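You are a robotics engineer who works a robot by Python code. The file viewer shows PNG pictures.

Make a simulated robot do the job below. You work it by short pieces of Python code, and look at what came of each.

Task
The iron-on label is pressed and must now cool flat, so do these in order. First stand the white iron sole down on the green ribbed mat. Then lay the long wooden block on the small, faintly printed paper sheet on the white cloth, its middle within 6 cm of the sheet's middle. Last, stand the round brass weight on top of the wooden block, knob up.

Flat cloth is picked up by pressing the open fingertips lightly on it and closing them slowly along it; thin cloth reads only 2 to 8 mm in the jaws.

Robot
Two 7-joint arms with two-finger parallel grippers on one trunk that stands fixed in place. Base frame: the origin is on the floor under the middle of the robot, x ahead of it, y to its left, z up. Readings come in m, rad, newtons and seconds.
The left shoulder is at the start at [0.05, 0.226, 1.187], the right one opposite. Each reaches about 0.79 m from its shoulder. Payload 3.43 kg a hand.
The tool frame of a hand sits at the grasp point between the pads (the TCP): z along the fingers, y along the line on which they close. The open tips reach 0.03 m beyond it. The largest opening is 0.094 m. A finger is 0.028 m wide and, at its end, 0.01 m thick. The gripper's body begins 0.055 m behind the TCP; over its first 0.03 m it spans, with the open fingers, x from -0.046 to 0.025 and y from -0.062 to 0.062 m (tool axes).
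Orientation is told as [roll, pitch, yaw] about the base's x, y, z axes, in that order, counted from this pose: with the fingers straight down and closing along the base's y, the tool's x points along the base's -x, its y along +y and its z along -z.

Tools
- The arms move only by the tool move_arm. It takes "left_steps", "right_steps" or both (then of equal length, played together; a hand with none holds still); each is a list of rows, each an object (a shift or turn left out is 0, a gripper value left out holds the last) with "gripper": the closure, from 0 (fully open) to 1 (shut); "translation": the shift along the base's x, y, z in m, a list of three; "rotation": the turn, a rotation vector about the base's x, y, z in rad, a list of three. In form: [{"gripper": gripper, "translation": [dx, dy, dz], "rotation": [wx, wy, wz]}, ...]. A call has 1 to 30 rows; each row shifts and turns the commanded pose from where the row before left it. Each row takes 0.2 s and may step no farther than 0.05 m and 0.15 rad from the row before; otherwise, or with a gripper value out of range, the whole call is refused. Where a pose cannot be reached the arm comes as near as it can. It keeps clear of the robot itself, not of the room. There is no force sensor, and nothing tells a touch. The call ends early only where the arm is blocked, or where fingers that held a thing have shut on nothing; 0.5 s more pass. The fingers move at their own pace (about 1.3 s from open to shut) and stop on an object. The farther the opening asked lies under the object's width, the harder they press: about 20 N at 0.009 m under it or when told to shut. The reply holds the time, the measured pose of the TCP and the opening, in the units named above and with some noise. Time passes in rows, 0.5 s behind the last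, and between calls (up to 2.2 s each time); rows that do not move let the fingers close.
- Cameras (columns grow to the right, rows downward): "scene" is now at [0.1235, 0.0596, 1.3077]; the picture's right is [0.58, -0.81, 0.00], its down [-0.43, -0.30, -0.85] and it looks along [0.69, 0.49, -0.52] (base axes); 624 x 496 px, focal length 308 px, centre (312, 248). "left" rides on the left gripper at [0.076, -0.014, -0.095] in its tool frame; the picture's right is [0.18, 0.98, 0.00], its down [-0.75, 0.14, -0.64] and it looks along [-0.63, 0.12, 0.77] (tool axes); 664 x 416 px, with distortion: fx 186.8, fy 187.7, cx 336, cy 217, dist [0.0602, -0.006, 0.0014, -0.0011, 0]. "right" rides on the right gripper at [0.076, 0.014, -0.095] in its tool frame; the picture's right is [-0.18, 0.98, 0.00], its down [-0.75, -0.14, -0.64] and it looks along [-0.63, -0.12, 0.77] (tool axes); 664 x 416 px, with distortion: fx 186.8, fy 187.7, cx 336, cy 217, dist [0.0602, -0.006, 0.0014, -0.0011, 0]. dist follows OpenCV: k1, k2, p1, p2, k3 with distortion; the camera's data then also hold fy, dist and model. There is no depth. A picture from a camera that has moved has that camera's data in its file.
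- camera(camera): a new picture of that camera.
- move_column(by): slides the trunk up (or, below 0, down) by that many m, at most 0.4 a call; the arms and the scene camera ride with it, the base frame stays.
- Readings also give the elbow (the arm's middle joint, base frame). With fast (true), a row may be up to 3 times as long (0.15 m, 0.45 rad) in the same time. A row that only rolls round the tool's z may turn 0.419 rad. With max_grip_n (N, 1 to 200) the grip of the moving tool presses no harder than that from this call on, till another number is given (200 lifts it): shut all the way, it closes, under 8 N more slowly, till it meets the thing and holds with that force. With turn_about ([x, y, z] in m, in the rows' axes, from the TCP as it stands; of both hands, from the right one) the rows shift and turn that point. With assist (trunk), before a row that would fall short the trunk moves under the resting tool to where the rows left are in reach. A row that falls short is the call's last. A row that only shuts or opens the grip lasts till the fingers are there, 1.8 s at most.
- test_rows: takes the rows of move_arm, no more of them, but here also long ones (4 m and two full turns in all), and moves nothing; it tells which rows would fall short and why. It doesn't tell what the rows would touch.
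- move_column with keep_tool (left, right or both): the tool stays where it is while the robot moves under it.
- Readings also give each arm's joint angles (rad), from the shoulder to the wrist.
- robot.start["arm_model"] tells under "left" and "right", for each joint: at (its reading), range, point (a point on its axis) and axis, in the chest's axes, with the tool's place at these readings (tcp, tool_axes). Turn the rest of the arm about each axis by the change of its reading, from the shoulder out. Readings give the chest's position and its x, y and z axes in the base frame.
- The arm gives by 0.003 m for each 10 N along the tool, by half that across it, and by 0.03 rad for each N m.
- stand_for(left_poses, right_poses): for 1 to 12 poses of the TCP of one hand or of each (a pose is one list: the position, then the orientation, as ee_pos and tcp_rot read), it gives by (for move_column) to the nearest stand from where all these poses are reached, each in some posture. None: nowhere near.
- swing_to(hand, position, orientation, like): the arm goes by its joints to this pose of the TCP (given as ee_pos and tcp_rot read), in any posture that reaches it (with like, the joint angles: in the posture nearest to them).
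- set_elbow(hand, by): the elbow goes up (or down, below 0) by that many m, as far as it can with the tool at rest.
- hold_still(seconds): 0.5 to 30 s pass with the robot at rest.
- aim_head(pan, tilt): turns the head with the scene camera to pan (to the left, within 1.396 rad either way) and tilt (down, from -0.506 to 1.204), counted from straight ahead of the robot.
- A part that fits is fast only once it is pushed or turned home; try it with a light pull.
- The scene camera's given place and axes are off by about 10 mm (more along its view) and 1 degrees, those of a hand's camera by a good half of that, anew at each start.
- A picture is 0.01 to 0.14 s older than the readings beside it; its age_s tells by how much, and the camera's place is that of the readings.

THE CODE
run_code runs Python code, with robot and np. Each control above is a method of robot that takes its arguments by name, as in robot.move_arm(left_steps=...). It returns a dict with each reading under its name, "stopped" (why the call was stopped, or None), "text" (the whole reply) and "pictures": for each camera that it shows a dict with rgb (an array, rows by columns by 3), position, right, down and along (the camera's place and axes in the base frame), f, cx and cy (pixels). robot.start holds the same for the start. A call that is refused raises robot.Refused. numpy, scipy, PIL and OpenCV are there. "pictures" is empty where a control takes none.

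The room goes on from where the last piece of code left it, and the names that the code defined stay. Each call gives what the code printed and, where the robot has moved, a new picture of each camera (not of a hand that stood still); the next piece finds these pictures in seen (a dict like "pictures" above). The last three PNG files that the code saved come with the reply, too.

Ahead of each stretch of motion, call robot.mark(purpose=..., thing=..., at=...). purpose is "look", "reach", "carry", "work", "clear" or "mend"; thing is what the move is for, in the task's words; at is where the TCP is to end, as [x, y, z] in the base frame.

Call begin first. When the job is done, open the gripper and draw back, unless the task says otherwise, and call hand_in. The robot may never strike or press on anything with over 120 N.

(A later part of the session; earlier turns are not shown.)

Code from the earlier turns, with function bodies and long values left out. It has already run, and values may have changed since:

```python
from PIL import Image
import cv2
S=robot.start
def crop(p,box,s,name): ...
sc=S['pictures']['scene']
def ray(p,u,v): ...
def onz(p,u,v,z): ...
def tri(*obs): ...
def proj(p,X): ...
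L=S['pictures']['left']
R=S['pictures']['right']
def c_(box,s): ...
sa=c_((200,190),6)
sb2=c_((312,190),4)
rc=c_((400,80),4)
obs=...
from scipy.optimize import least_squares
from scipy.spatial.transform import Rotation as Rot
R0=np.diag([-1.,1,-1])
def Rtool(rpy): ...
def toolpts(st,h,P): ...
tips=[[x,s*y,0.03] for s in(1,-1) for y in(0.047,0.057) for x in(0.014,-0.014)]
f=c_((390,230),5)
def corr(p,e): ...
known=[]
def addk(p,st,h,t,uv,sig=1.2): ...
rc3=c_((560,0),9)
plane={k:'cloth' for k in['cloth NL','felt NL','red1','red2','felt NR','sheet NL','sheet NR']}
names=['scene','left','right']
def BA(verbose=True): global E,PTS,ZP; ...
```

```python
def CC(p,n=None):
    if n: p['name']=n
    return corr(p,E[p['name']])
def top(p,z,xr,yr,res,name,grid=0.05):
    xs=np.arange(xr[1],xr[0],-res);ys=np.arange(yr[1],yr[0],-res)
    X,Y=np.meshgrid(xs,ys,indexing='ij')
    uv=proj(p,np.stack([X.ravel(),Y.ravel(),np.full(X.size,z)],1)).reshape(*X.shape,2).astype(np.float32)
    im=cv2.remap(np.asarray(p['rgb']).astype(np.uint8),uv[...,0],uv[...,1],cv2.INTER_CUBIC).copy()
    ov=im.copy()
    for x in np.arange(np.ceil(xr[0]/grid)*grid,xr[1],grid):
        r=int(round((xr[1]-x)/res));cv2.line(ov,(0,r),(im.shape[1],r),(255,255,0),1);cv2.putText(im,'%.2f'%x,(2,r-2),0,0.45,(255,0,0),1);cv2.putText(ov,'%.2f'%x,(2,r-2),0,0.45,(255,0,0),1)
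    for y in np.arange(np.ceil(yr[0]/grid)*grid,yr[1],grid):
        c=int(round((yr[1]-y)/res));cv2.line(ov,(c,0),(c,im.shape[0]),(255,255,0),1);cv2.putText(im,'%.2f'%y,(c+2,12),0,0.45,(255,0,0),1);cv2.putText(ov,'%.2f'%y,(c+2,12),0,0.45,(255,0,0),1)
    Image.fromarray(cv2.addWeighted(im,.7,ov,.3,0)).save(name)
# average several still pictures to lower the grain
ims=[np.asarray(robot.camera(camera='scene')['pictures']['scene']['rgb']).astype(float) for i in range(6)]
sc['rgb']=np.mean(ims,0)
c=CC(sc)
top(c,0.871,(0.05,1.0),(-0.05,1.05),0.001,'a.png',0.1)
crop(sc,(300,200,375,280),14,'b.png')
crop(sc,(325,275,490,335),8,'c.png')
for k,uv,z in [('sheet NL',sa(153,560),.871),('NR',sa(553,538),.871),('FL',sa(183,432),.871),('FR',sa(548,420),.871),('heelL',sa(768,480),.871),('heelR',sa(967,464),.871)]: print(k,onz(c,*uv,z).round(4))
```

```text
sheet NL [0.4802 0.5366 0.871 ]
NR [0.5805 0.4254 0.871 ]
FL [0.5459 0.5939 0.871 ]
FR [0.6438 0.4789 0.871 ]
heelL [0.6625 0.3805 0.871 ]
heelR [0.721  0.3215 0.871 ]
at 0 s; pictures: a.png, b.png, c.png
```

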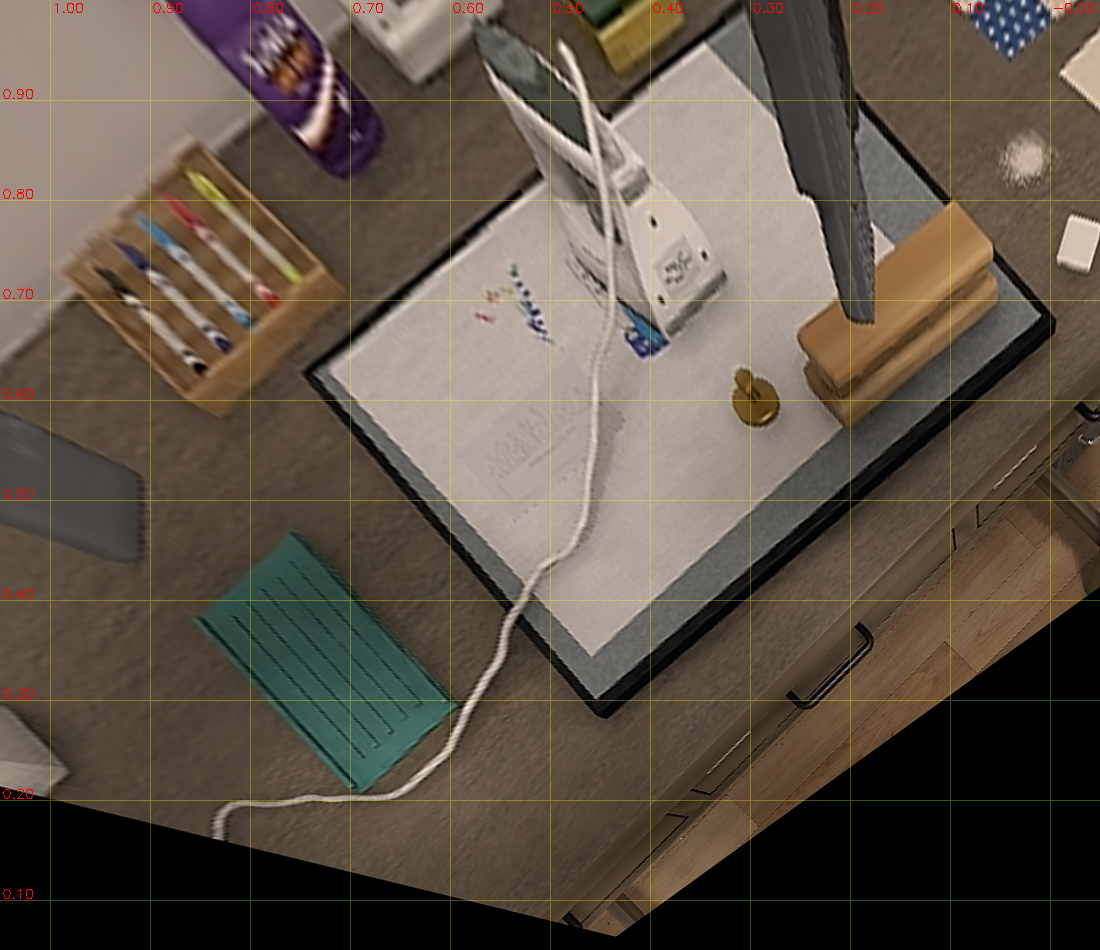

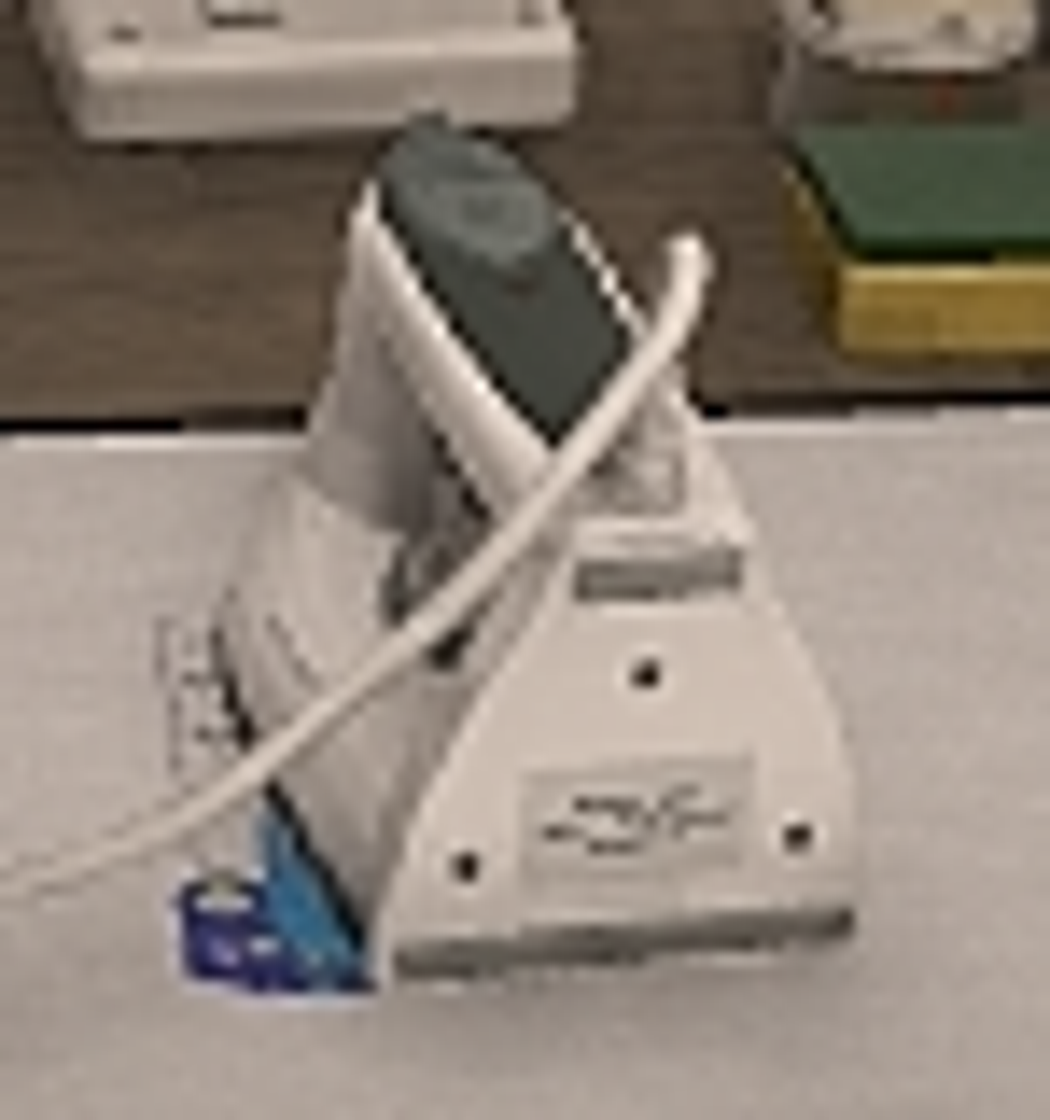

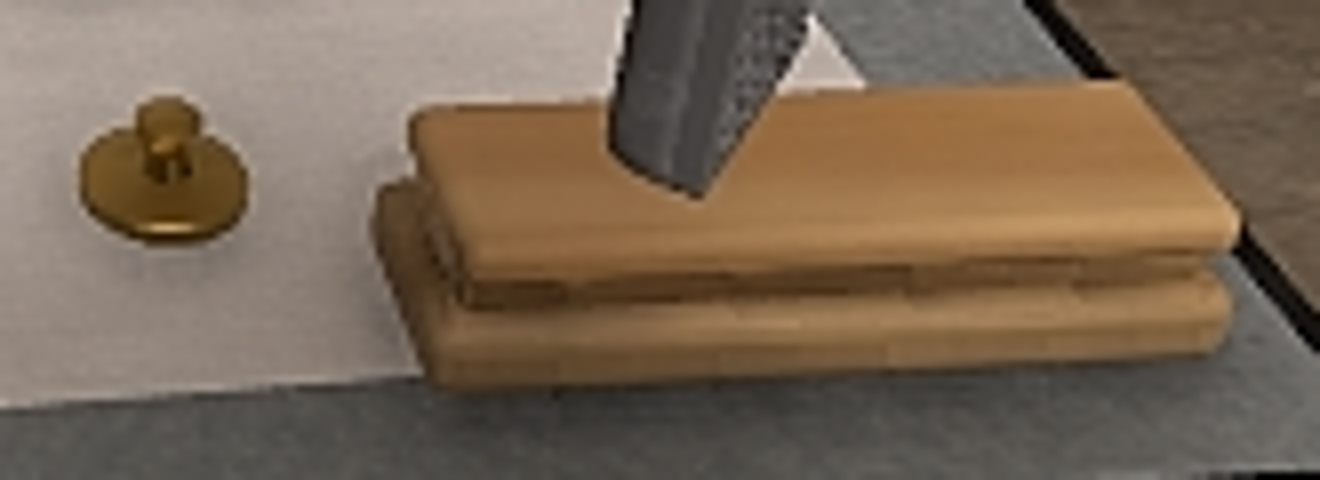

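```python
AM=S['arm_model']
def FK(h,q,full=False):
    m=AM[h];Rm=np.eye(3);t=np.zeros(3);pts=[]
    for i in range(7):
        a=np.array(m['axis'][i]);a/=np.linalg.norm(a);p=np.array(m['point'][i])
        pts.append(Rm@p+t)
        Ri=Rot.from_rotvec(a*(q[i]-m['at'][i])).as_matrix()
        t=t+Rm@(p-Ri@p);Rm=Rm@Ri
    T=Rm@np.array(m['tcp'])+t;A=Rm@np.array(m['tool_axes']).T
    return (T,A,np.array(pts)) if full else (T,A)
q=np.array(AM['left']['at'])
for e in(0.035,0.1,0.2,0.3,0.4,0.5,0.7,1.0):
    q[3]=e;_,_,p=FK('left',q,True);print(e,np.linalg.norm(p[5]-p[1]).round(4))
def Rt(az,tilt,flip=False,side=0):
    M=Rot.from_euler('z',az,degrees=True).as_matrix()@Rot.from_euler('x',side,degrees=True).as_matrix()@Rot.from_euler('y',-tilt,degrees=True).as_matrix()@R0
    return M@np.diag([-1.,-1,1]) if flip else M
def rpy(M): return Rot.from_matrix(M@R0.T).as_euler('xyz')
def pose(p,M): return [float(v) for v in list(p)+list(rpy(M))]
for flip in(False,True):
  for tilt in(20,30,40,50,60):
    r=robot.stand_for(left_poses=[pose([0.735,0.395,0.96],Rt(44,tilt,flip))]);print(flip,tilt,r['text'][:200])
f=c_((300,200),14)
for k,uv in [('cordtop',(688,240)),('dial',(480,205)),('cordbase',(640,490)),('heeltop',(655,525)),('screwT',(646,676)),('heelL',(395,975)),('heelR',(855,935)),('front',(425,120))]:
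    print(k,[onz(c,*f(*uv),z).round(3)[:2].tolist() for z in(0.88,0.93,0.95,0.97,0.99,1.01)])
for uv in[(370,965),(270,790),(235,720),(215,640)]: print(onz(c,*f(*uv),0.872).round(3))
```

```text
0.035 0.5984
0.1 0.5991
0.2 0.5988
0.3 0.5971
0.4 0.5938
0.5 0.5891
0.7 0.5753
1.0 0.5438
False 20 by: None
False 30 by: None
False 40 by: None
False 50 by: None
False 60 by: None
True 20 by: None
True 30 by: None
True 40 by: None
True 50 by: None
True 60 by: None
cordtop [[0.939, 0.48], [0.843, 0.43], [0.804, 0.41], [0.766, 0.39], [0.728, 0.37], [0.689, 0.35]]
dial [[0.926, 0.528], [0.832, 0.472], [0.794, 0.45], [0.756, 0.427], [0.718, 0.405], [0.681, 0.383]]
cordbase [[0.828, 0.428], [0.745, 0.384], [0.712, 0.367], [0.679, 0.349], [0.646, 0.332], [0.613, 0.314]]
heeltop [[0.817, 0.418], [0.736, 0.376], [0.703, 0.359], [0.671, 0.341], [0.638, 0.324], [0.606, 0.307]]
screwT [[0.764, 0.39], [0.689, 0.351], [0.659, 0.335], [0.629, 0.319], [0.599, 0.303], [0.57, 0.288]]
heelL [[0.653, 0.374], [0.591, 0.337], [0.567, 0.322], [0.542, 0.307], [0.517, 0.292], [0.493, 0.277]]
heelR [[0.711, 0.317], [0.642, 0.287], [0.615, 0.274], [0.587, 0.262], [0.56, 0.25], [0.532, 0.238]]
front [[0.959, 0.565], [0.861, 0.504], [0.822, 0.48], [0.782, 0.456], [0.743, 0.432], [0.704, 0.408]]
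[0.663 0.385 0.872]
[0.699 0.431 0.872]
[0.715 0.45  0.872]
[0.738 0.47  0.872]
at 0 s; pictures: scene
```

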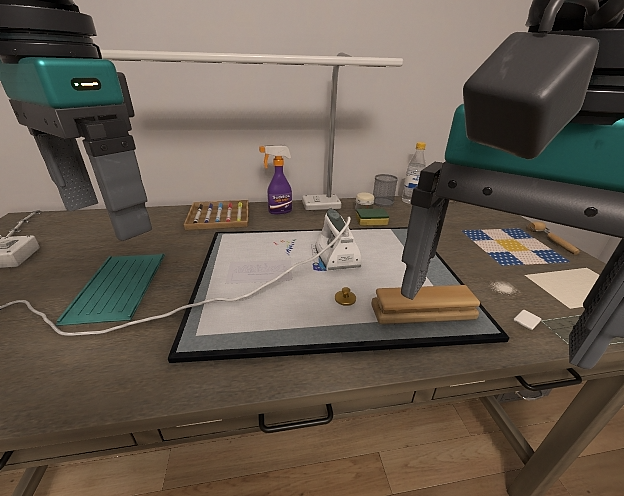

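```python
def IK(h,p,M,chest,q0=None,n=6,w=0.003):
    lo,hi=np.array(AM[h]['range']).T;out=[];rng=np.random.default_rng(0)
    qr=np.array(AM[h]['at'] if q0 is None else q0)
    for i in range(n):
        qs=np.clip(qr,lo+.01,hi-.01) if i==0 else rng.uniform(lo,hi)
        def r(q):
            T,A=FK(h,q);return np.concatenate([T+chest-p,0.2*Rot.from_matrix(A@M.T).as_rotvec(),w*0.1*(q-qs)])
        s=least_squares(r,qs,bounds=(lo,hi),max_nfev=60);out.append((np.linalg.norm(s.fun[:6]),s.x))
    return out
T,A,p=FK('left',AM['left']['at'],True);print(np.linalg.norm(T-p[5]))
for tilt in(30,40,50,60,70,80):
    M=Rt(46,tilt);P=np.array([0.73,0.395,0.955]);w=P-0.19*M[:,2]
    print(tilt,w.round(3),np.hypot(w[0]-.05,w[1]-.2256).round(3),[robot.stand_for(left_poses=[pose(P,Rt(46,tilt,fl))])['by'] for fl in(0,1)])
for x in(0.58,0.60,0.62,0.63,0.64,0.65):
    print(x,robot.stand_for(left_poses=[pose([x,0.226,0.95],Rt(0,0))])['text'])
```

```text
0.1900002631577125
30 [0.664 0.327 1.12 ] 0.622 [None, None]
40 [0.645 0.307 1.101] 0.601 [None, None]
50 [0.629 0.29  1.077] 0.582 [None, None]
60 [0.616 0.277 1.05 ] 0.568 [-0.1, -0.1]
70 [0.606 0.267 1.02 ] 0.557 [-0.1, -0.1]
80 [0.6   0.26  0.988] 0.551 [-0.2, -0.2]
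0.58 by: 0.0
0.6 by: 0.0
0.62 by: None
0.63 by: None
0.64 by: None
0.65 by: None
at 0 s; pictures: scene
```

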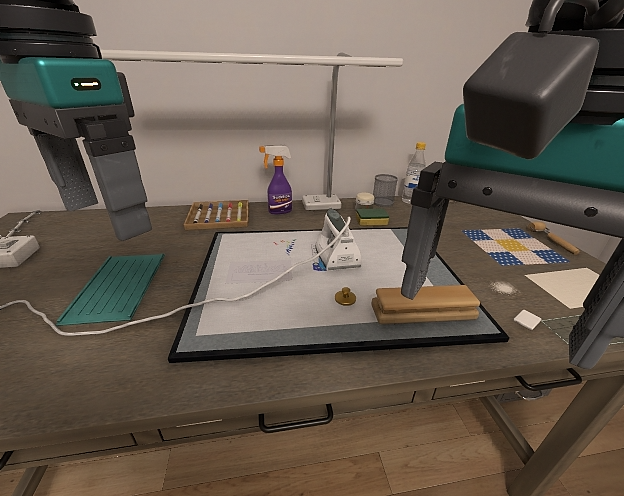

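```python
P0=np.array(S['left_ee_pos'])
for d in(0.56,0.57,0.58,0.59,0.597,0.605,0.62):
    P=np.array([0.05+d*np.cos(.25),0.2256+d*np.sin(.25),0.997])
    r=robot.test_rows(left_steps=[{'translation':(P-P0).tolist()}]);print(d,r['text'])
print(r.keys())
```

```text
0.56 left hand would fall short: row 1 (row 1: joint 1, 2 at its end (1 is at the shoulder); short by 0.017 m and 0.0 rad; another posture of the arm reaches the last pose; with assist the robot looks for a place from which the rows are in reach)
0.57 left hand would fall short: row 1 (row 1: joint 1, 2 at its end (1 is at the shoulder); short by 0.027 m and 0.0 rad; another posture of the arm reaches the last pose; with assist the robot looks for a place from which the rows are in reach)
0.58 left hand would fall short: row 1 (row 1: joint 1, 2 at its end (1 is at the shoulder); short by 0.037 m and 0.0 rad; another posture of the arm reaches the last pose; with assist the robot looks for a place from which the rows are in reach)
0.59 left hand would fall short: row 1 (row 1: joint 1, 2 at its end (1 is at the shoulder); short by 0.046 m and 0.0 rad; another posture of the arm reaches the last pose; with assist the robot looks for a place from which the rows are in reach)
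0.597 left hand would fall short: row 1 (row 1: joint 1, 2 at its end (1 is at the shoulder); short by 0.052 m and 0.0 rad; another posture of the arm reaches the last pose; with assist the robot looks for a place from which the rows are in reach)
0.605 left hand would fall short: row 1 (row 1: joint 1, 2 at its end (1 is at the shoulder); short by 0.06 m and 0.0 rad; no clear posture reaches the last pose from here; it does with the tool turned by [0.367, -0.367, 0.0] rad about the base axes; with assist the robot looks for a place from which the rows are in reach)
0.62 left hand would fall short: row 1 (row 1: joint 1, 2 at its end (1 is at the shoulder); short by 0.074 m and 0.0 rad; no clear posture reaches the last pose from here; it does with the tool turned by [0.367, -0.367, 0.0] rad about the base axes; with assist the robot looks for a place from which the rows are in reach)
dict_keys(['stopped', 'text', 'left hand would fall short', 'pictures'])
at 0 s; pictures: scene
```

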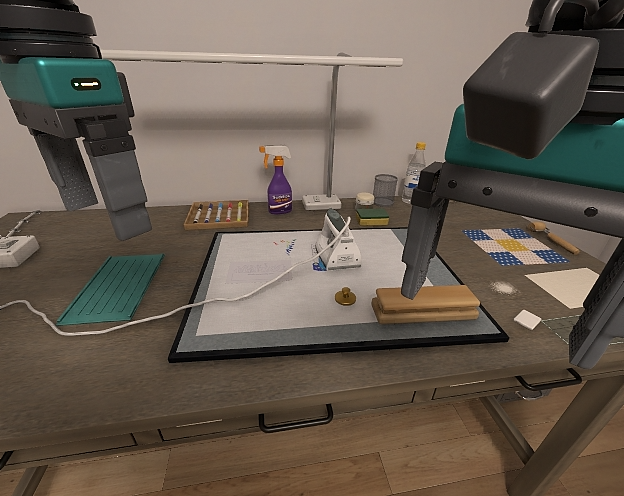

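```python
CH=np.array([0,0,1.187])
def sols(p,M,ch=CH,n=40):
    o=[q for e,q in IK('left',np.array(p),M,ch,n=n) if e<1e-3 and q[1]<1.57]
    o=[(FK('left',q,True)[2][3]+ch,q) for q in o]
    return sorted(o,key=lambda t:(t[1][5]>0,t[1][2]))
for nm,p,M in [('mid',[0.54,0.34,1.08],Rt(46,62,1)),('grasp',[0.713,0.378,0.958],Rt(46,65,1)),('mat',[0.316,0.714,0.95],Rt(44,65,1))]:
    print(nm)
    for e,q in sols(p,M,n=30): print('  ',e.round(2),q.round(2))
```

```text
mid
   [0.25 0.45 1.15] [ 1.38  0.92 -1.39  1.93  0.39 -1.8  -1.52]
   [0.24 0.43 1.07] [ 0.97  0.79 -0.86  1.93  0.1  -1.88 -1.83]
   [0.24 0.38 1.  ] [ 0.73  0.56 -0.5   1.93 -0.2  -1.86 -2.15]
   [0.23 0.11 0.97] [ 0.64 -0.4   0.29  1.93 -0.94 -1.29 -2.97]
   [0.25 0.45 1.12] [ 1.2   0.88 -1.17  1.93 -2.86  1.84  1.51]
   [0.25 0.45 1.12] [ 1.2   0.88 -1.17  1.93 -2.86  1.84  1.51]
   [0.24 0.36 0.99] [ 0.69  0.48 -0.42  1.93  2.86  1.84  0.91]
   [0.24 0.33 0.97] [ 0.65  0.38 -0.32  1.93  2.76  1.8   0.8 ]
   [0.23 0.14 0.96] [ 0.61 -0.31  0.21  1.93  2.25  1.37  0.23]
   [0.23 0.13 0.96] [ 0.61 -0.32  0.22  1.93  2.25  1.36  0.22]
grasp
   [0.31 0.33 1.06] [ 1.09  0.4  -1.    0.82 -0.11 -1.14 -1.73]
   [0.3  0.31 1.04] [ 1.    0.32 -0.7   0.82 -0.32 -1.11 -1.85]
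   [0.3  0.3  1.03] [ 0.96  0.26 -0.52  0.82 -0.45 -1.08 -1.93]
   [0.32 0.15 1.07] [ 1.11 -0.31  1.06  0.82 -1.75 -0.53 -2.31]
   [0.32 0.15 1.07] [ 1.12 -0.31  1.1   0.82 -1.79 -0.52 -2.3 ]
   [0.32 0.15 1.08] [ 1.15 -0.33  1.18  0.82 -1.88 -0.49 -2.29]
   [0.34 0.14 1.13] [ 1.39 -0.34  1.8   0.82 -2.79 -0.32 -1.87]
   [0.34 0.15 1.16] [ 1.5  -0.3   2.1   0.82  2.86 -0.31 -1.49]
   [0.35 0.18 1.19] [ 1.62 -0.2   2.49  0.82  2.16 -0.41 -1.12]
   [0.32 0.34 1.11] [ 1.31  0.45 -1.58  0.82 -2.86  1.12  1.65]
   [0.32 0.34 1.11] [ 1.31  0.45 -1.58  0.82 -2.86  1.12  1.65]
   [0.32 0.34 1.11] [ 1.31  0.45 -1.58  0.82 -2.86  1.12  1.65]
   [0.3  0.31 1.05] [ 1.01  0.34 -0.76  0.82  2.86  1.12  1.31]
   [0.3  0.29 1.02] [ 0.93  0.22 -0.41  0.82  2.61  1.06  1.16]
   [0.3  0.2  1.02] [ 0.93 -0.09  0.35  0.82  2.01  0.82  0.89]
   [0.31 0.19 1.03] [ 0.96 -0.17  0.55  0.82  1.85  0.74  0.85]
   [0.33 0.14 1.09] [ 1.22 -0.34  1.36  0.82  1.06  0.42  0.92]
   [0.33 0.14 1.1 ] [ 1.24 -0.35  1.42  0.82  0.98  0.4   0.95]
   [0.34 0.15 1.16] [ 1.5  -0.3   2.09  0.82 -0.26  0.31  1.64]
   [0.34 0.15 1.16] [ 1.5  -0.3   2.09  0.82 -0.27  0.31  1.64]
   [0.34 0.15 1.16] [ 1.51 -0.3   2.12  0.82 -0.33  0.31  1.68]
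mat
   [-0.07  0.49  1.09] [-1.02  0.99  0.85  1.7   0.24 -0.49 -1.99]
   [-0.06  0.44  1.  ] [-0.6   0.75  0.86  1.7   0.49 -0.63 -2.66]
   [-0.02  0.41  0.95] [-0.36  0.59  0.93  1.7   0.54 -0.75 -3.  ]
   [0.08 0.35 0.91] [ 0.09  0.35  1.15  1.7   0.48 -0.99  2.74]
   [0.22 0.31 0.95] [ 0.63  0.22  1.5   1.7   0.26 -1.2   2.16]
   [0.29 0.32 1.03] [ 1.01  0.24  1.75  1.7   0.07 -1.26  1.76]
   [0.31 0.33 1.07] [ 1.17  0.28  1.86  1.7  -0.02 -1.27  1.59]
   [0.23 0.45 1.29] [ 2.15  0.8   2.3   1.7  -0.48 -0.99  0.52]
   [-0.06  0.45  1.01] [-0.64  0.77  0.85  1.7  -2.67  0.61  0.55]
   [-0.04  0.42  0.97] [-0.44  0.64  0.9   1.7  -2.61  0.71  0.25]
   [0.03 0.37 0.92] [-0.11  0.45  1.04  1.7  -2.62  0.89 -0.17]
   [0.08 0.35 0.91] [ 0.06  0.37  1.14  1.7  -2.65  0.98 -0.37]
   [0.1  0.34 0.91] [ 0.15  0.33  1.19  1.7  -2.68  1.02 -0.47]
   [0.15 0.32 0.92] [ 0.36  0.27  1.32  1.7  -2.75  1.11 -0.69]
   [0.22 0.31 0.95] [ 0.6   0.22  1.48  1.7  -2.86  1.19 -0.95]
   [0.08 0.51 1.29] [2.97 1.16 2.13 1.7  2.62 0.7  2.98]
   [0.08 0.51 1.29] [2.97 1.16 2.13 1.7  2.62 0.7  2.98]
   [0.31 0.38 1.2 ] [ 1.65  0.48  2.13  1.7   2.86  1.19 -2.08]
   [0.31 0.38 1.2 ] [ 1.65  0.48  2.13  1.7   2.86  1.19 -2.08]
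   [0.25 0.44 1.27] [ 2.02  0.71  2.27  1.7   2.7   1.05 -2.48]
   [0.16 0.49 1.3 ] [ 2.47  0.98  2.3   1.7   2.61  0.86 -2.93]
   [0.19 0.47 1.3 ] [ 2.33  0.9   2.31  1.7   2.63  0.92 -2.8 ]
at 0 s; pictures: none, as the robot has not moved
```

```python
qs=np.array(AM['left']['at'])
Pm=np.array([0.55,0.33,1.06]);Mm=Rt(42,55,1)
e,qm=IK('left',Pm,Mm,CH,q0=[1.25,0.8,-1.2,1.8,0.4,-1.8,-1.6],n=1)[0];print(e,qm.round(2))
for t in np.linspace(0,1,9):
    T,A,p=FK('left',qs+(qm-qs)*t,True);print((T+CH).round(3),A[:,2].round(2),(p[3]+CH).round(2),(p[5]+CH).round(2))
```

```text
9.162175920033036e-08 [ 1.23  0.89 -1.2   1.88  0.42 -1.75 -1.65]
[0.247 0.383 1.193] [ 0.  0. -1.] [-0.02  0.5   1.31] [0.25 0.38 1.38]
[0.278 0.415 1.164] [ 0.07  0.03 -1.  ] [0.   0.51 1.27] [0.27 0.41 1.35]
[0.312 0.436 1.131] [ 0.11  0.08 -0.99] [0.03 0.53 1.24] [0.29 0.42 1.32]
[0.349 0.447 1.1  ] [ 0.16  0.15 -0.98] [0.06 0.53 1.2 ] [0.32 0.42 1.29]
[0.388 0.446 1.073] [ 0.21  0.23 -0.95] [0.09 0.53 1.17] [0.35 0.4  1.25]
[0.43  0.433 1.053] [ 0.27  0.32 -0.91] [0.13 0.52 1.15] [0.38 0.37 1.23]
[0.472 0.41  1.043] [ 0.36  0.42 -0.83] [0.17 0.5  1.14] [0.4  0.33 1.2 ]
[0.513 0.376 1.045] [ 0.48  0.5  -0.73] [0.21 0.48 1.13] [0.42 0.28 1.18]
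[0.55 0.33 1.06] [ 0.61  0.55 -0.57] [0.25 0.45 1.12] [0.43 0.23 1.17]
at 0 s; pictures: none, as the robot has not moved
```

```python
robot.mark(purpose='reach',thing='white iron',at=[0.713,0.378,0.958])
st=robot.swing_to(hand='left',position=Pm.tolist(),orientation=rpy(Mm).tolist(),like=qm.tolist());print(st['text'])
```

```text
t: 3.0
left_ee_pos: [0.5504, 0.33, 1.0593]
left_tcp_rot: [-0.007, 0.961, -2.414]
left_grip_width: 0.094
left_joint angles: [1.237, 0.885, -1.204, 1.88, 0.424, -1.751, -1.648]
left_elbow: [0.245, 0.4488, 1.1263]
right_ee_pos: [0.3421, 0.0535, 1.1776]
right_tcp_rot: [0.0, 0.0, 0.001]
right_grip_width: 0.0938
right_joint angles: [2.183, 0.106, -1.635, 1.611, -0.962, 1.555, -1.662]
right_elbow: [0.3002, -0.2394, 1.3642]
trunk travel left (down, up): [-0.214, 0.053]
chest position: [-0.0009, -0.0004, 1.1862]
chest axes: [[1.0, 0.0, 0.0001], [0.0, 1.0, -0.0001], [-0.0001, 0.0001, 1.0]]
head pan, tilt: [0.62, 0.552]
at 3 s; pictures: scene, left
```

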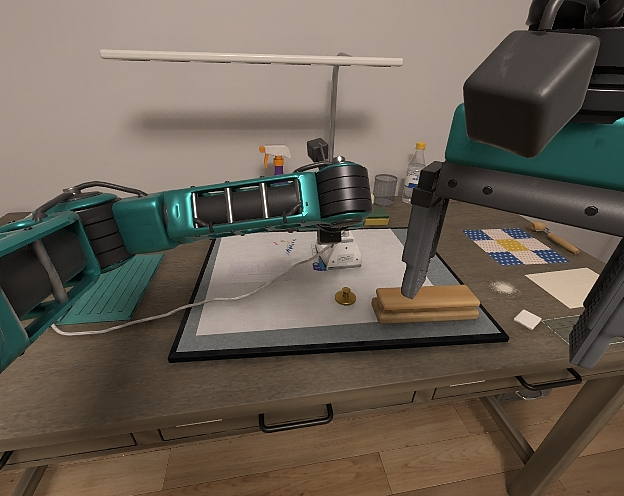

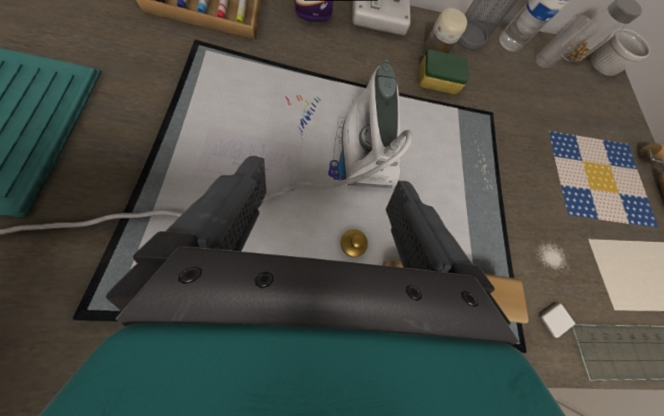

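```python
def shot(n,k=5):
    ps=[robot.camera(camera=n)['pictures'][n] for i in range(k)]
    p=dict(ps[-1]);p['rgb']=np.mean([np.asarray(x['rgb']).astype(float) for x in ps],0);p['name']=n
    for key in('position','right','down','along'): p[key]=np.mean([x[key] for x in ps],0)
    return p
L1=shot('left')
crop(L1,(315,50,435,200),8,'a.png')
crop(L1,(180,30,540,270),4,'b.png')
crop(L1,(0,30,220,330),4,'c.png')
```

```text
at 3 s; pictures: a.png, b.png, c.png
```

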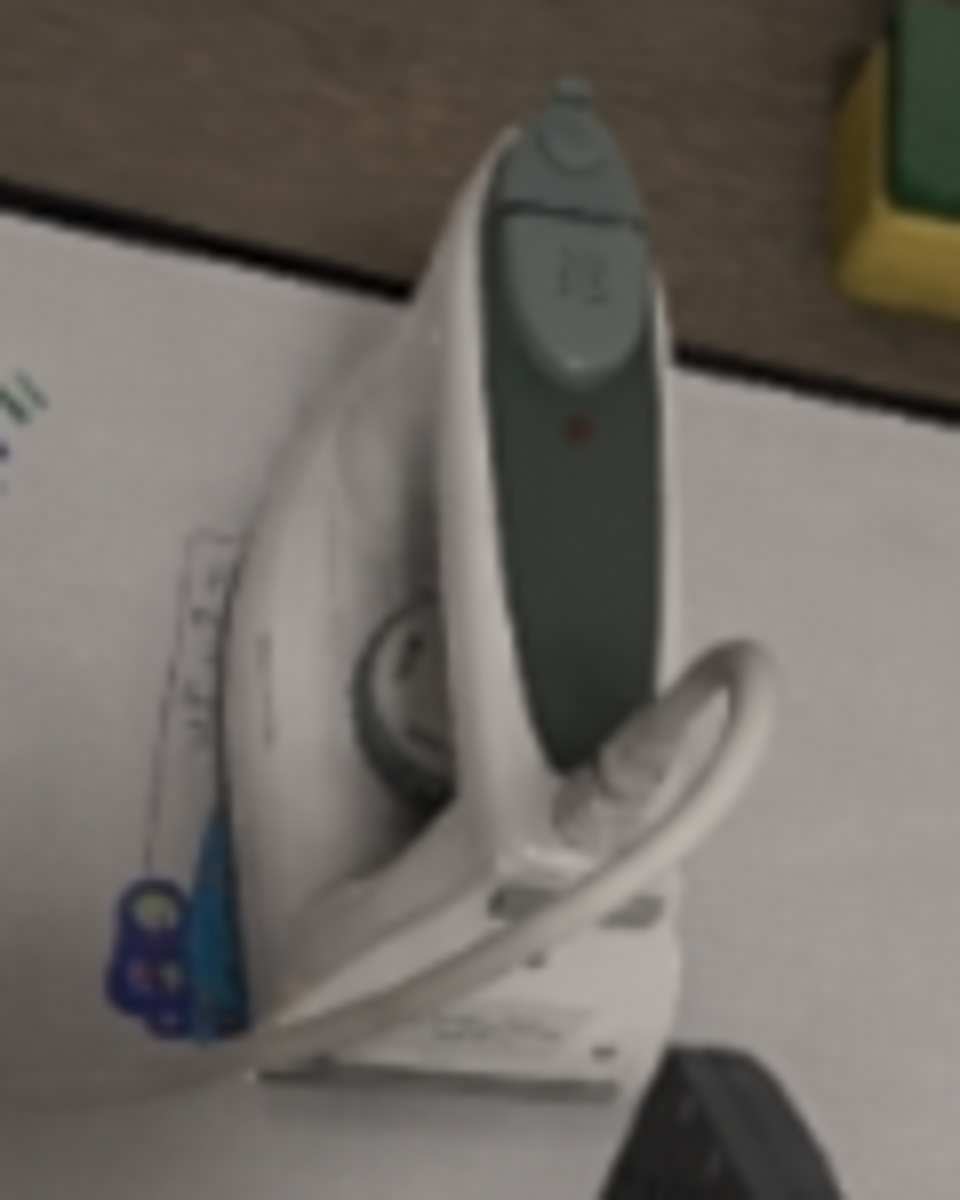

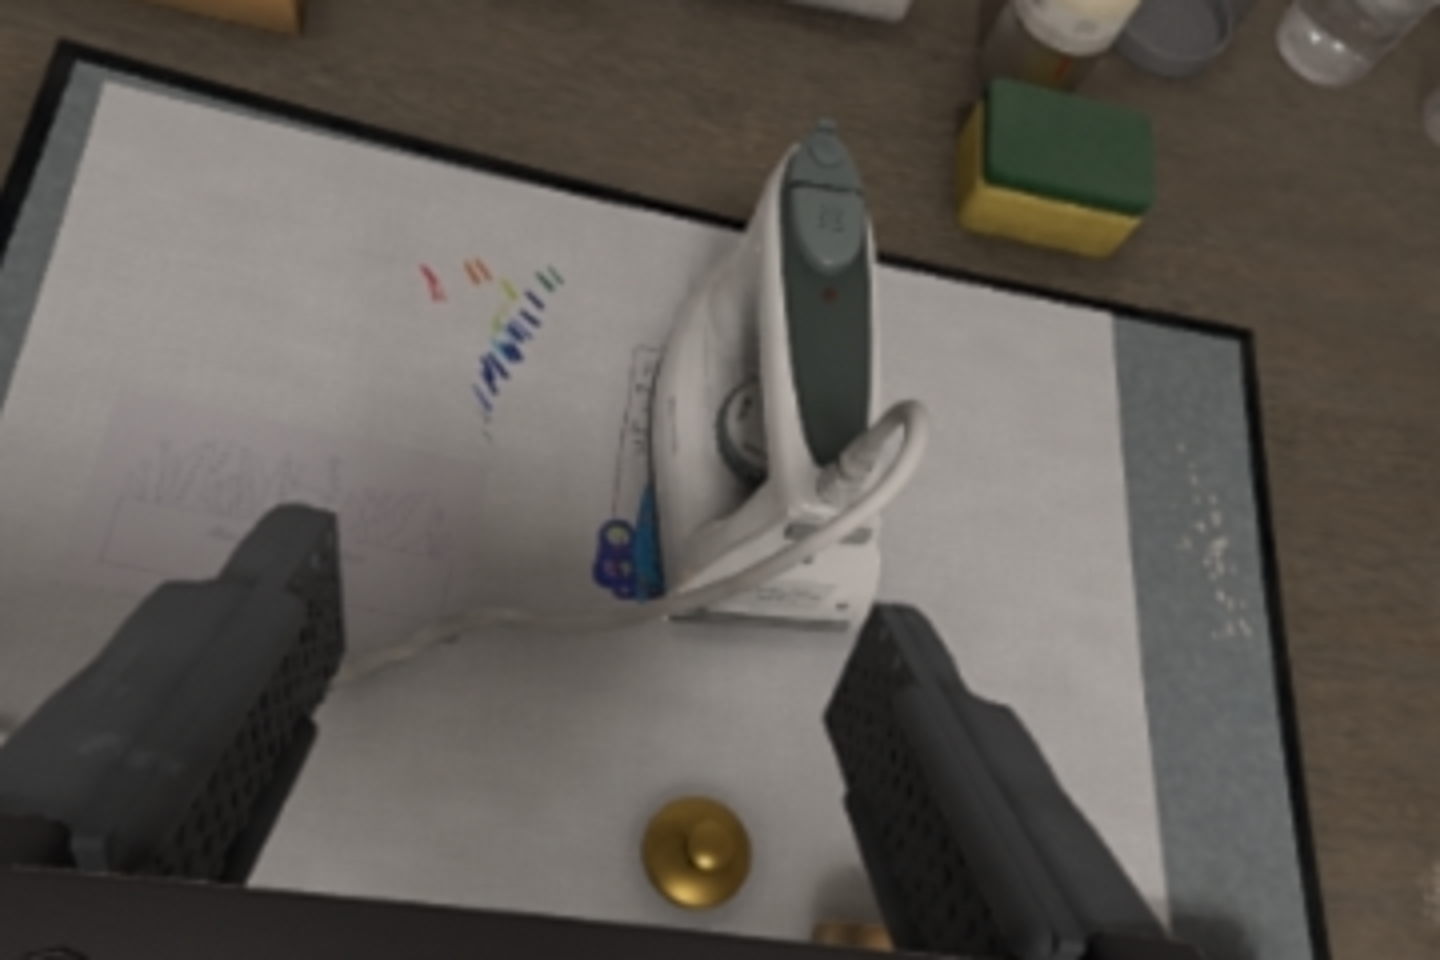

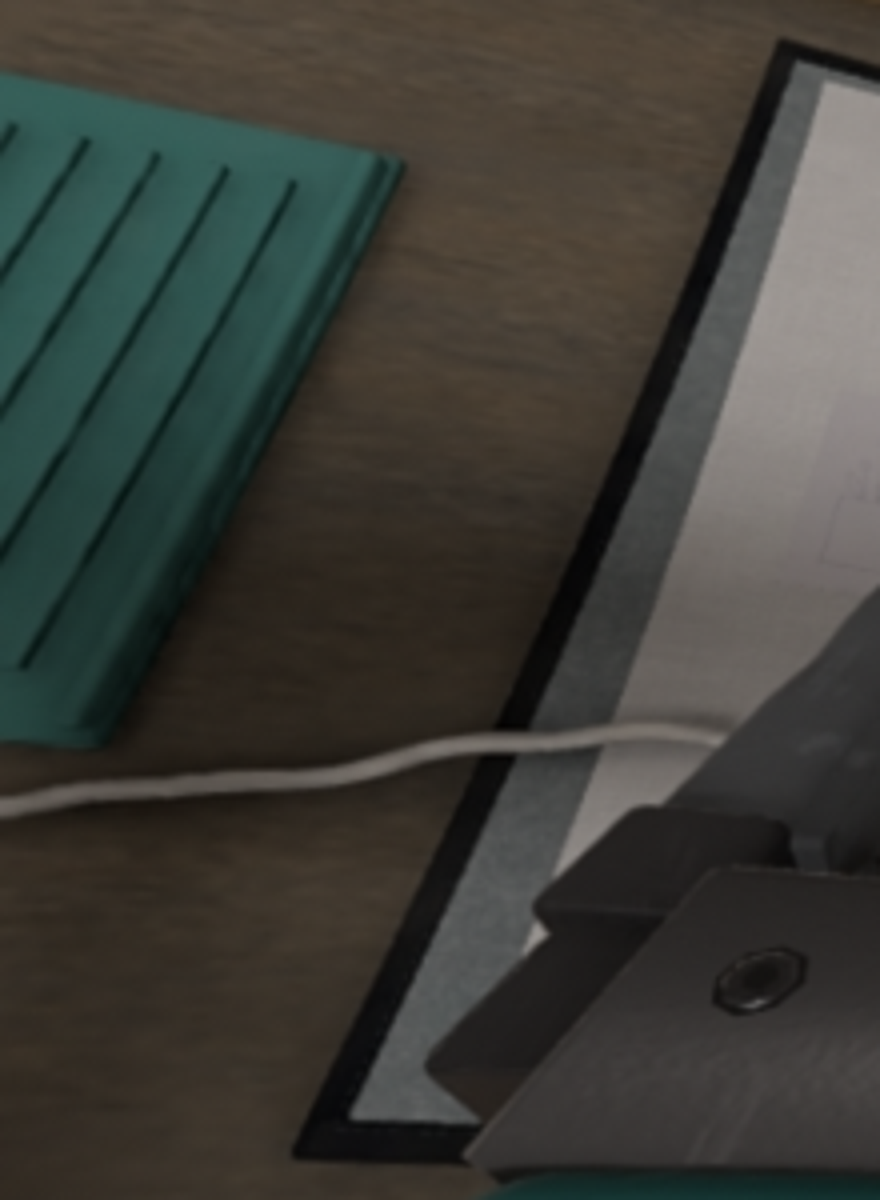

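```python
a1=c_((315,50),8);b1=c_((180,30),4);c1=c_((0,30),4);si=c_((300,200),14)
obs['felt NL'].append((L1,*c1(347,1120)))
obs['mat NR'].append((L1,*c1(104,748)));obs['mat FR'].append((L1,*c1(405,160)))
obs['red1'].append((L1,*b1(433,283)));obs['red2'].append((L1,*b1(478,271)))
obs['knob'].append((L1,*b1(711,843)));obs['wbase'].append((L1,*b1(696,853)))
obs['cloth FL']=[(sc,*sa(136,266)),(L1,*b1(104,82))];plane['cloth FL']='cloth'
obs['cloth FR']=[(sc,*sa(1146,235)),(L1,*b1(1112,315))];plane['cloth FR']='cloth'
obs['dial']=[(sc,*si(480,208)),(L1,*a1(583,277)),(R,*rc(450,753))]
obs['screwL']=[(sc,*si(466,866)),(R,*rc(321,584)),(L1,*a1(324,1060))]
obs['screwR']=[(sc,*si(797,836)),(L1,*a1(603,1051))]
obs['screwT']=[(sc,*si(646,676)),(L1,*a1(535,959))]
obs['nose']=[(sc,*si(425,122)),(L1,*a1(573,85))]
obs['padL']=[(sc,*si(574,585)),(L1,*a1(490,904))]
obs['padR']=[(sc,*si(742,565)),(L1,*a1(662,910))]
obs['barL']=[(sc,*si(395,965)),(L1,*a1(258,1077))]
obs['barR']=[(sc,*si(853,922)),(L1,*a1(616,1089))]
obs['cordtop']=[(sc,*si(688,252)),(L1,*a1(748,665))]
obs['ball']=[(sc,*si(640,490)),(L1,*a1(595,815))]
obs['btnrear']=[(sc,*si(515,262)),(L1,*a1(577,372))]
obs['patchNL']=[(sc,*sb2(757,303)),(L1,570,216.5)]
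obs['patchFL']=[(sc,*sb2(598,162)),(L1,549.5,130.5)]
plane['patchNL']=plane['patchFL']='table'
obs.pop('iron heel L')
BA()
```

```text
scene [ 0.0047  0.0026  0.0167  0.0169  0.0172 -0.0173]
left [ 0.0035 -0.0016  0.0067 -0.0082  0.0062  0.0132]
right [ 0.0015  0.002  -0.0064 -0.0038 -0.0191 -0.009 ]
{'cloth': 0.8708000215897329, 'mat': 0.856510917872511, 'table': 0.857768256897256} {'cloth': 0.0020236116242954663, 'mat': 0.0024486239630107025, 'table': 0.003190982852108489}
cloth NL [0.3478 0.4581 0.8709] [0.001  0.0017 0.0022] [0.4, 0.2, 0.2]
felt NL [0.3044 0.4537 0.8705] [0.0007 0.0013 0.0018] [0.3, 0.0, 0.1, 0.1]
mat NL [0.2139 0.7068 0.8565] [0.0011 0.0035 0.0028] [0.2, 0.2]
mat NR [0.3044 0.6079 0.8566] [0.001  0.0021 0.0022] [0.4, 0.6, 0.3]
mat FR [0.4848 0.7775 0.8563] [0.0019 0.0032 0.0025] [0.5, 0.2, 0.3]
mat FL [0.394  0.8773 0.8567] [0.0025 0.0049 0.0029] [0.4, 0.2]
knob [0.6012 0.2924 0.894 ] [0.0016 0.0009 0.0027] [0.6, 1.4, 0.3]
wbase [0.5997 0.2918 0.8748] [0.0016 0.0009 0.0026] [0.0, 0.3, 0.1]
red1 [0.6899 0.5666 0.8713] [0.0023 0.002  0.0024] [0.2, 0.4, 0.5, 0.2]
red2 [0.7116 0.5597 0.8712] [0.0025 0.0021 0.0024] [0.3, 0.7, 0.2, 0.2]
felt NR [0.6902 0.0064 0.8709] [0.0036 0.0014 0.0025] [0.3, 0.4]
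dial [0.7695 0.4305 0.9663] [0.0049 0.0028 0.0038] [0.3, 0.4, 0.9]
screwL [0.6599 0.3617 0.9061] [0.0022 0.0013 0.0029] [0.1, 0.3, 0.2]
sheet NL [0.4858 0.5365 0.8703] [0.0018 0.0022 0.0023] [0.4, 0.3, 0.3]
sheet NR [0.5847 0.425  0.8709] [0.0027 0.0022 0.0025] [0.2, 0.2]
cloth FL [0.6364 0.7227 0.8709] [0.0024 0.0032 0.0024] [0.2, 0.1]
cloth FR [0.9729 0.3476 0.8703] [0.0044 0.0018 0.0025] [0.8, 0.5]
screwR [0.7115 0.3269 0.8993] [0.0031 0.0012 0.0037] [0.0, 0.0]
screwT [0.6898 0.3466 0.9345] [0.0029 0.0013 0.0035] [0.3, 0.2]
nose [0.8005 0.4621 0.9651] [0.0091 0.005  0.0065] [0.2, 0.1]
padL [0.6775 0.3559 0.9537] [0.0028 0.0013 0.0034] [0.1, 0.1]
padR [0.7002 0.3362 0.9546] [0.0031 0.0012 0.0034] [0.4, 0.2]
barL [0.6573 0.3723 0.8834] [0.0025 0.0015 0.0037] [0.3, 0.2]
barR [0.7214 0.3193 0.8792] [0.0032 0.0013 0.0038] [0.1, 0.1]
cordtop [0.6912 0.3482 1.0101] [0.0035 0.0012 0.0032] [0.3, 0.1]
ball [0.696  0.3545 0.9641] [0.0032 0.0013 0.0035] [0.1, 0.1]
btnrear [0.7582 0.4179 0.9634] [0.006  0.0029 0.005 ] [0.5, 0.2]
patchNL [0.9763 0.0366 0.8584] [0.0048 0.0021 0.003 ] [0.5, 0.4]
patchFL [1.1291 0.1723 0.8571] [0.0066 0.0021 0.0033] [0.7, 0.5]
[0.7, 1.2, 0.8, 1.0, 1.3, 2.8, 1.8, 0.6, 1.1, 1.4, 0.3, 0.5, 0.5, 0.5, 0.4, 1.0, 1.3, 0.7]
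at 3 s; pictures: none, as the robot has not moved
```

```python
H=np.array([0.689,0.346,0]);ang=np.radians(46.4);A_=np.array([np.cos(ang),np.sin(ang),0]);B_=np.array([-np.sin(ang),np.cos(ang),0]);Z_=np.array([0,0,1.])
def ab(X): X=np.array(X)-H;return np.array([X@A_,X@B_,X[2]]).round(3)
def W(a,b,z): return H+a*A_+b*B_+z*Z_
c=CC(sc);l1=CC(L1)
def dens(P,n=30):
    P=np.array(P,float);return np.concatenate([np.linspace(P[i],P[i+1],n) for i in range(len(P)-1)])
cs=dens([si(688,255),si(675,325),si(610,415),si(520,530),si(420,630),si(260,765),si(130,835),si(0,880),sa(570,452),sa(470,525),sa(300,625),sa(200,660)])
for uv in [a1(755,710),a1(710,795),a1(620,875),a1(520,940),a1(400,1005),a1(270,1050),b1(580,620),b1(490,615),b1(420,640),b1(350,670)]:
    best=min((tri((l1,*uv),(c,*s)) for s in cs),key=lambda t:t[1][0]);print(best[0],ab(best[0]),best[1][0])
print('handle edges')
for uv in[(440,400),(443,600),(462,780),(672,400),(680,600),(495,870),(683,885),(580,430),(560,775)]:
    print(uv,[ab(onz(l1,*a1(*uv),z)) for z in(0.94,0.95,0.96)])
print('sole')
for uv in[(250,1030),(222,750),(232,580),(300,430),(410,305)]: print(ab(onz(l1,*a1(*uv),0.875)))
print('dial',[ab(onz(l1,*a1(352,700),z)) for z in(0.9,0.91,0.92)],[ab(onz(c,*si(388,590),z)) for z in(0.9,0.91,0.92)])
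```

```text
[0.681  0.3422 1.0155] [-0.008  0.003  1.016] 0.0002
[0.6709 0.338  1.0115] [-0.018  0.008  1.012] 0.0
[0.6598 0.3388 1.0027] [-0.025  0.016  1.003] 0.0
[0.6492 0.3423 0.9925] [-0.03   0.026  0.992] 0.0
[0.6368 0.3484 0.9789] [-0.034  0.039  0.979] 0.0001
[0.6241 0.3582 0.9642] [-0.036  0.055  0.964] 0.0002
[0.6067 0.3797 0.9397] [-0.032  0.083  0.94 ] 0.0001
[0.5892 0.4058 0.9227] [-0.026  0.114  0.923] 0.0
[0.5663 0.4173 0.9129] [-0.033  0.138  0.913] 0.0001
[0.542  0.4282 0.9008] [-0.042  0.163  0.901] 0.0
handle edges
(440, 400) [array([0.115, 0.017, 0.94 ]), array([0.104, 0.021, 0.95 ]), array([0.093, 0.024, 0.96 ])]
(443, 600) [array([0.07 , 0.017, 0.94 ]), array([0.061, 0.021, 0.95 ]), array([0.052, 0.024, 0.96 ])]
(462, 780) [array([0.033, 0.015, 0.94 ]), array([0.025, 0.018, 0.95 ]), array([0.018, 0.022, 0.96 ])]
(672, 400) [array([ 0.123, -0.031,  0.94 ]), array([ 0.112, -0.026,  0.95 ]), array([ 0.1 , -0.02,  0.96])]
(680, 600) [array([ 0.077, -0.03 ,  0.94 ]), array([ 0.067, -0.025,  0.95 ]), array([ 0.058, -0.019,  0.96 ])]
(495, 870) [array([0.015, 0.009, 0.94 ]), array([0.008, 0.013, 0.95 ]), array([0.002, 0.017, 0.96 ])]
(683, 885) [array([ 0.015, -0.027,  0.94 ]), array([ 0.009, -0.022,  0.95 ]), array([ 0.002, -0.016,  0.96 ])]
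(580, 430) [array([ 0.113, -0.012,  0.94 ]), array([ 0.102, -0.007,  0.95 ]), array([ 0.091, -0.002,  0.96 ])]
(560, 775) [array([ 0.036, -0.004,  0.94 ]), array([0.028, 0.   , 0.95 ]), array([0.021, 0.005, 0.96 ])]
sole
[0.012 0.041 0.875]
[0.081 0.048 0.875]
[0.127 0.046 0.875]
[0.171 0.029 0.875]
[0.213 0.001 0.875]
dial [array([0.078, 0.024, 0.9  ]), array([0.07 , 0.027, 0.91 ]), array([0.063, 0.03 , 0.92 ])] [array([0.095, 0.02 , 0.9  ]), array([0.077, 0.025, 0.91 ]), array([0.06 , 0.029, 0.92 ])]
at 3 s; pictures: none, as the robot has not moved
```

```python
sk=c_((325,275),8)
for k,uv in[('bNL',(440,392)),('bNR',(1222,352)),('bFL',(372,240))]: print(k,onz(c,*sk(*uv),0.872).round(4))
for k,uv in[('tFL',(410,107)),('tFR',(1126,81)),('tNR',(1243,215)),('tNL',(468,258))]: print(k,[onz(c,*sk(*uv),z).round(4) for z in(0.90,0.905,0.91)])
crop(L1,(370,240,540,340),7,'a.png')
print(tri((c,*sk(1126,81)),(l1,522,279)),tri((c,*sk(1243,215)),(l1,528,323)),tri((c,*sk(410,107)),(l1,383,261)))
```

```text
bNL [0.5739 0.2003 0.872 ]
bNR [0.7033 0.0491 0.872 ]
bFL [0.6143 0.2379 0.872 ]
tFL [array([0.6364, 0.2414, 0.9   ]), array([0.6301, 0.2392, 0.905 ]), array([0.6238, 0.2369, 0.91  ])]
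tFR [array([0.7631, 0.0916, 0.9   ]), array([0.7552, 0.0912, 0.905 ]), array([0.7473, 0.0909, 0.91  ])]
tNR [array([0.7221, 0.0554, 0.9   ]), array([0.7148, 0.0555, 0.905 ]), array([0.7074, 0.0556, 0.91  ])]
tNL [array([0.5908, 0.2048, 0.9   ]), array([0.5851, 0.203 , 0.905 ]), array([0.5793, 0.2012, 0.91  ])]
(array([0.7438, 0.0904, 0.913 ]), [0.0007, 0.0007]) (array([0.6981, 0.0559, 0.9157]), [0.0006, 0.0006]) (array([0.6101, 0.2408, 0.9133]), [0.0093, 0.0093])
at 3 s; pictures: a.png
```

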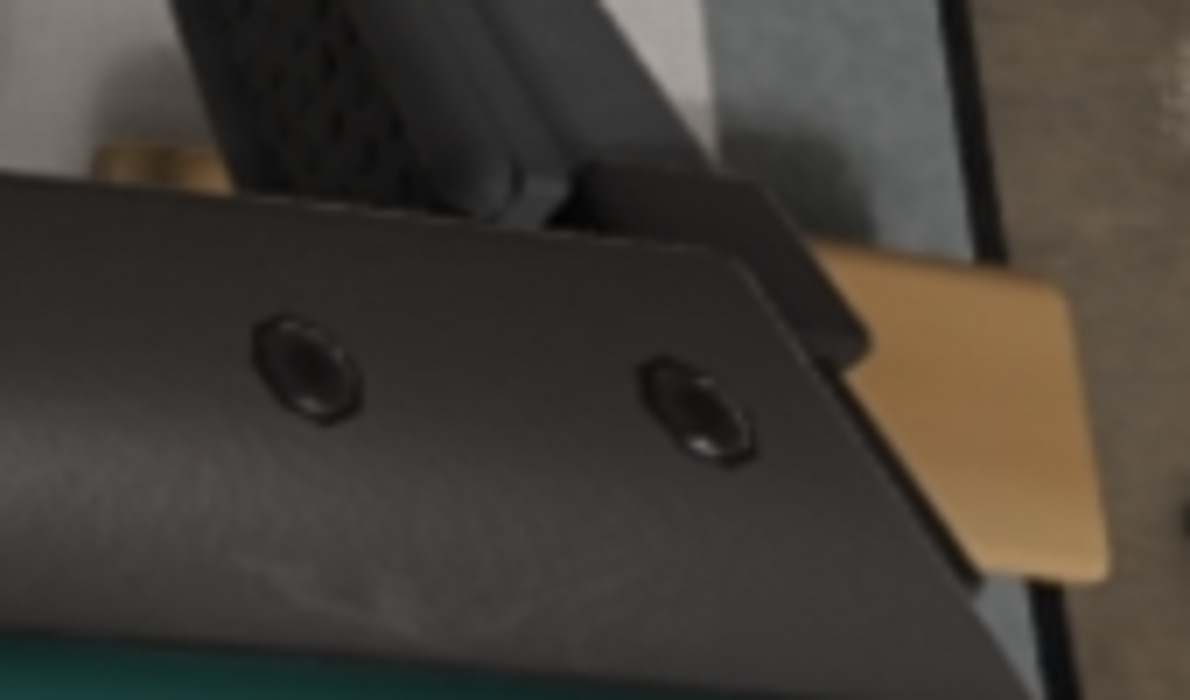

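```python
from scipy.spatial.transform import Slerp
from scipy.ndimage import gaussian_filter1d
cmd={'p':Pm.copy(),'M':Mm.copy()}
def rows(wps,step=0.03,rstep=0.1,grip=None,smooth=0.012,start=None):
    s0=start or (cmd['p'],cmd['M'])
    P=[np.array(s0[0])]+[np.array(w[0],float) for w in wps];Ms=Rot.from_matrix([s0[1]]+[w[1] for w in wps])
    d=[max(np.linalg.norm(P[i+1]-P[i]),(Ms[i+1]*Ms[i].inv()).magnitude()*step/rstep,1e-6) for i in range(len(wps))]
    s=np.concatenate([[0],np.cumsum(d)]);ss=np.linspace(0,s[-1],600)
    X=np.stack([np.interp(ss,s,np.array(P)[:,k]) for k in range(3)],1)
    if len(wps)>1 and smooth:
        Xp=np.concatenate([2*X[0]-X[:0:-1],X,2*X[-1]-X[-2::-1]]);X=gaussian_filter1d(Xp,smooth/s[-1]*600,axis=0)[599:1199]
    n=2
    while True:
        w=np.minimum(1,np.minimum(np.arange(n)+.7,np.arange(n)[::-1]+.7)/2.2)
        if w.sum()*step>=s[-1]: break
        n+=1
    t=np.clip(np.concatenate([[0],np.cumsum(w)])/w.sum()*s[-1],0,s[-1])
    Q=np.stack([np.interp(t,ss,X[:,k]) for k in range(3)],1);O=Slerp(s,Ms)(t)
    out=[{'translation':(Q[i+1]-Q[i]).tolist(),'rotation':(O[i+1]*O[i].inv()).as_rotvec().tolist()} for i in range(n)]
    if grip is not None:
        for i,r in enumerate(out): r['gripper']=float(grip(t[i+1]/s[-1]) if callable(grip) else grip)
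    return out
def show(r):
    print('stopped',r['stopped']);print({k:r[k] for k in('t','left_ee_pos','left_tcp_rot','left_grip_width','left_joint angles','left_elbow','chest position')})
    print('err',(np.array(r['left_ee_pos'])-cmd['p']).round(4),Rot.from_matrix(Rtool(r['left_tcp_rot'])@cmd['M'].T).as_rotvec().round(3))
def go(wps,kw={},**k):
    global st
    rw=rows(wps,**k);t=robot.test_rows(left_steps=rw)
    if 'fall short:' in t['text'] and 'row ' in t['text']: print('NOT MOVED',len(rw),t['text']);return False
    st=robot.move_arm(left_steps=rw,**kw);cmd['p']=np.array(wps[-1][0],float);cmd['M']=wps[-1][1];print(len(rw),'rows');show(st);return st['stopped'] is None
Mg=Rt(46.4,74,1)
pre=W(-0.085,-0.006,0.976)
print(robot.test_rows(left_steps=rows([(pre,Mg),(W(-0.04,-0.003,0.964),Mg),(W(0.046,0,0.955),Mg),(W(0.03,0.01,1.03),Mg)]))['text'])
go([(pre,Mg)],grip=0.3)
```

```text
every row is in reach
7 rows
stopped None
{'t': 4.7, 'left_ee_pos': [0.6357, 0.281, 0.9783], 'left_tcp_rot': [-0.002, 1.29, -2.334], 'left_grip_width': 0.066, 'left_joint angles': [1.152, 0.499, -1.426, 1.351, -0.054, -1.616, -1.415], 'left_elbow': [0.303, 0.354, 1.0758], 'chest position': [-0.0008, -0.0005, 1.1862]}
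err [0.001  0.0007 0.0023] [-0.001  0.001 -0.   ]
at 5 s; pictures: scene, left
```

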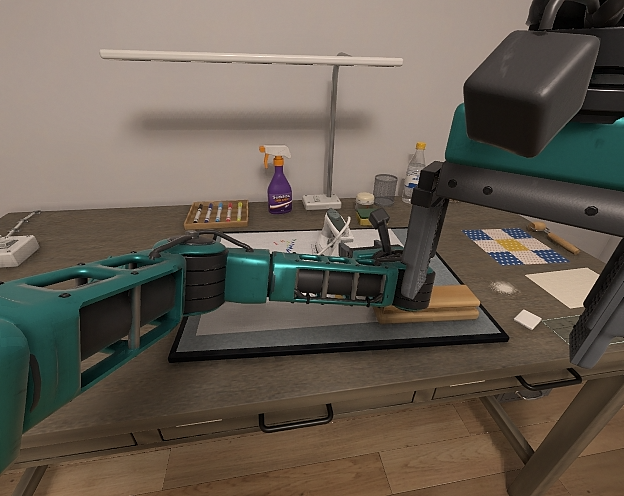

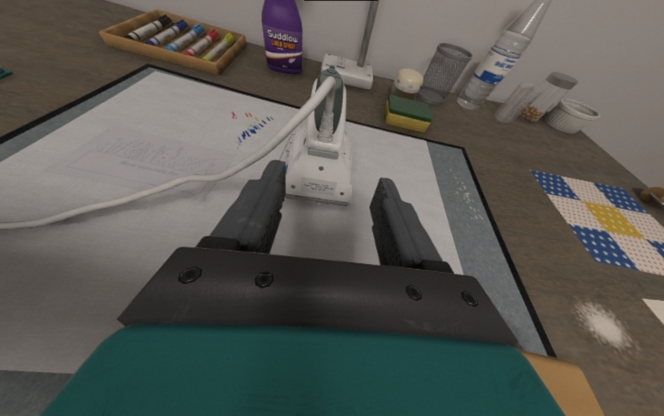

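```python
L2=shot('left')
crop(L2,(260,50,400,215),7,'a.png')
crop(L2,(40,50,300,220),5,'b.png')
```

```text
at 5 s; pictures: a.png, b.png
```

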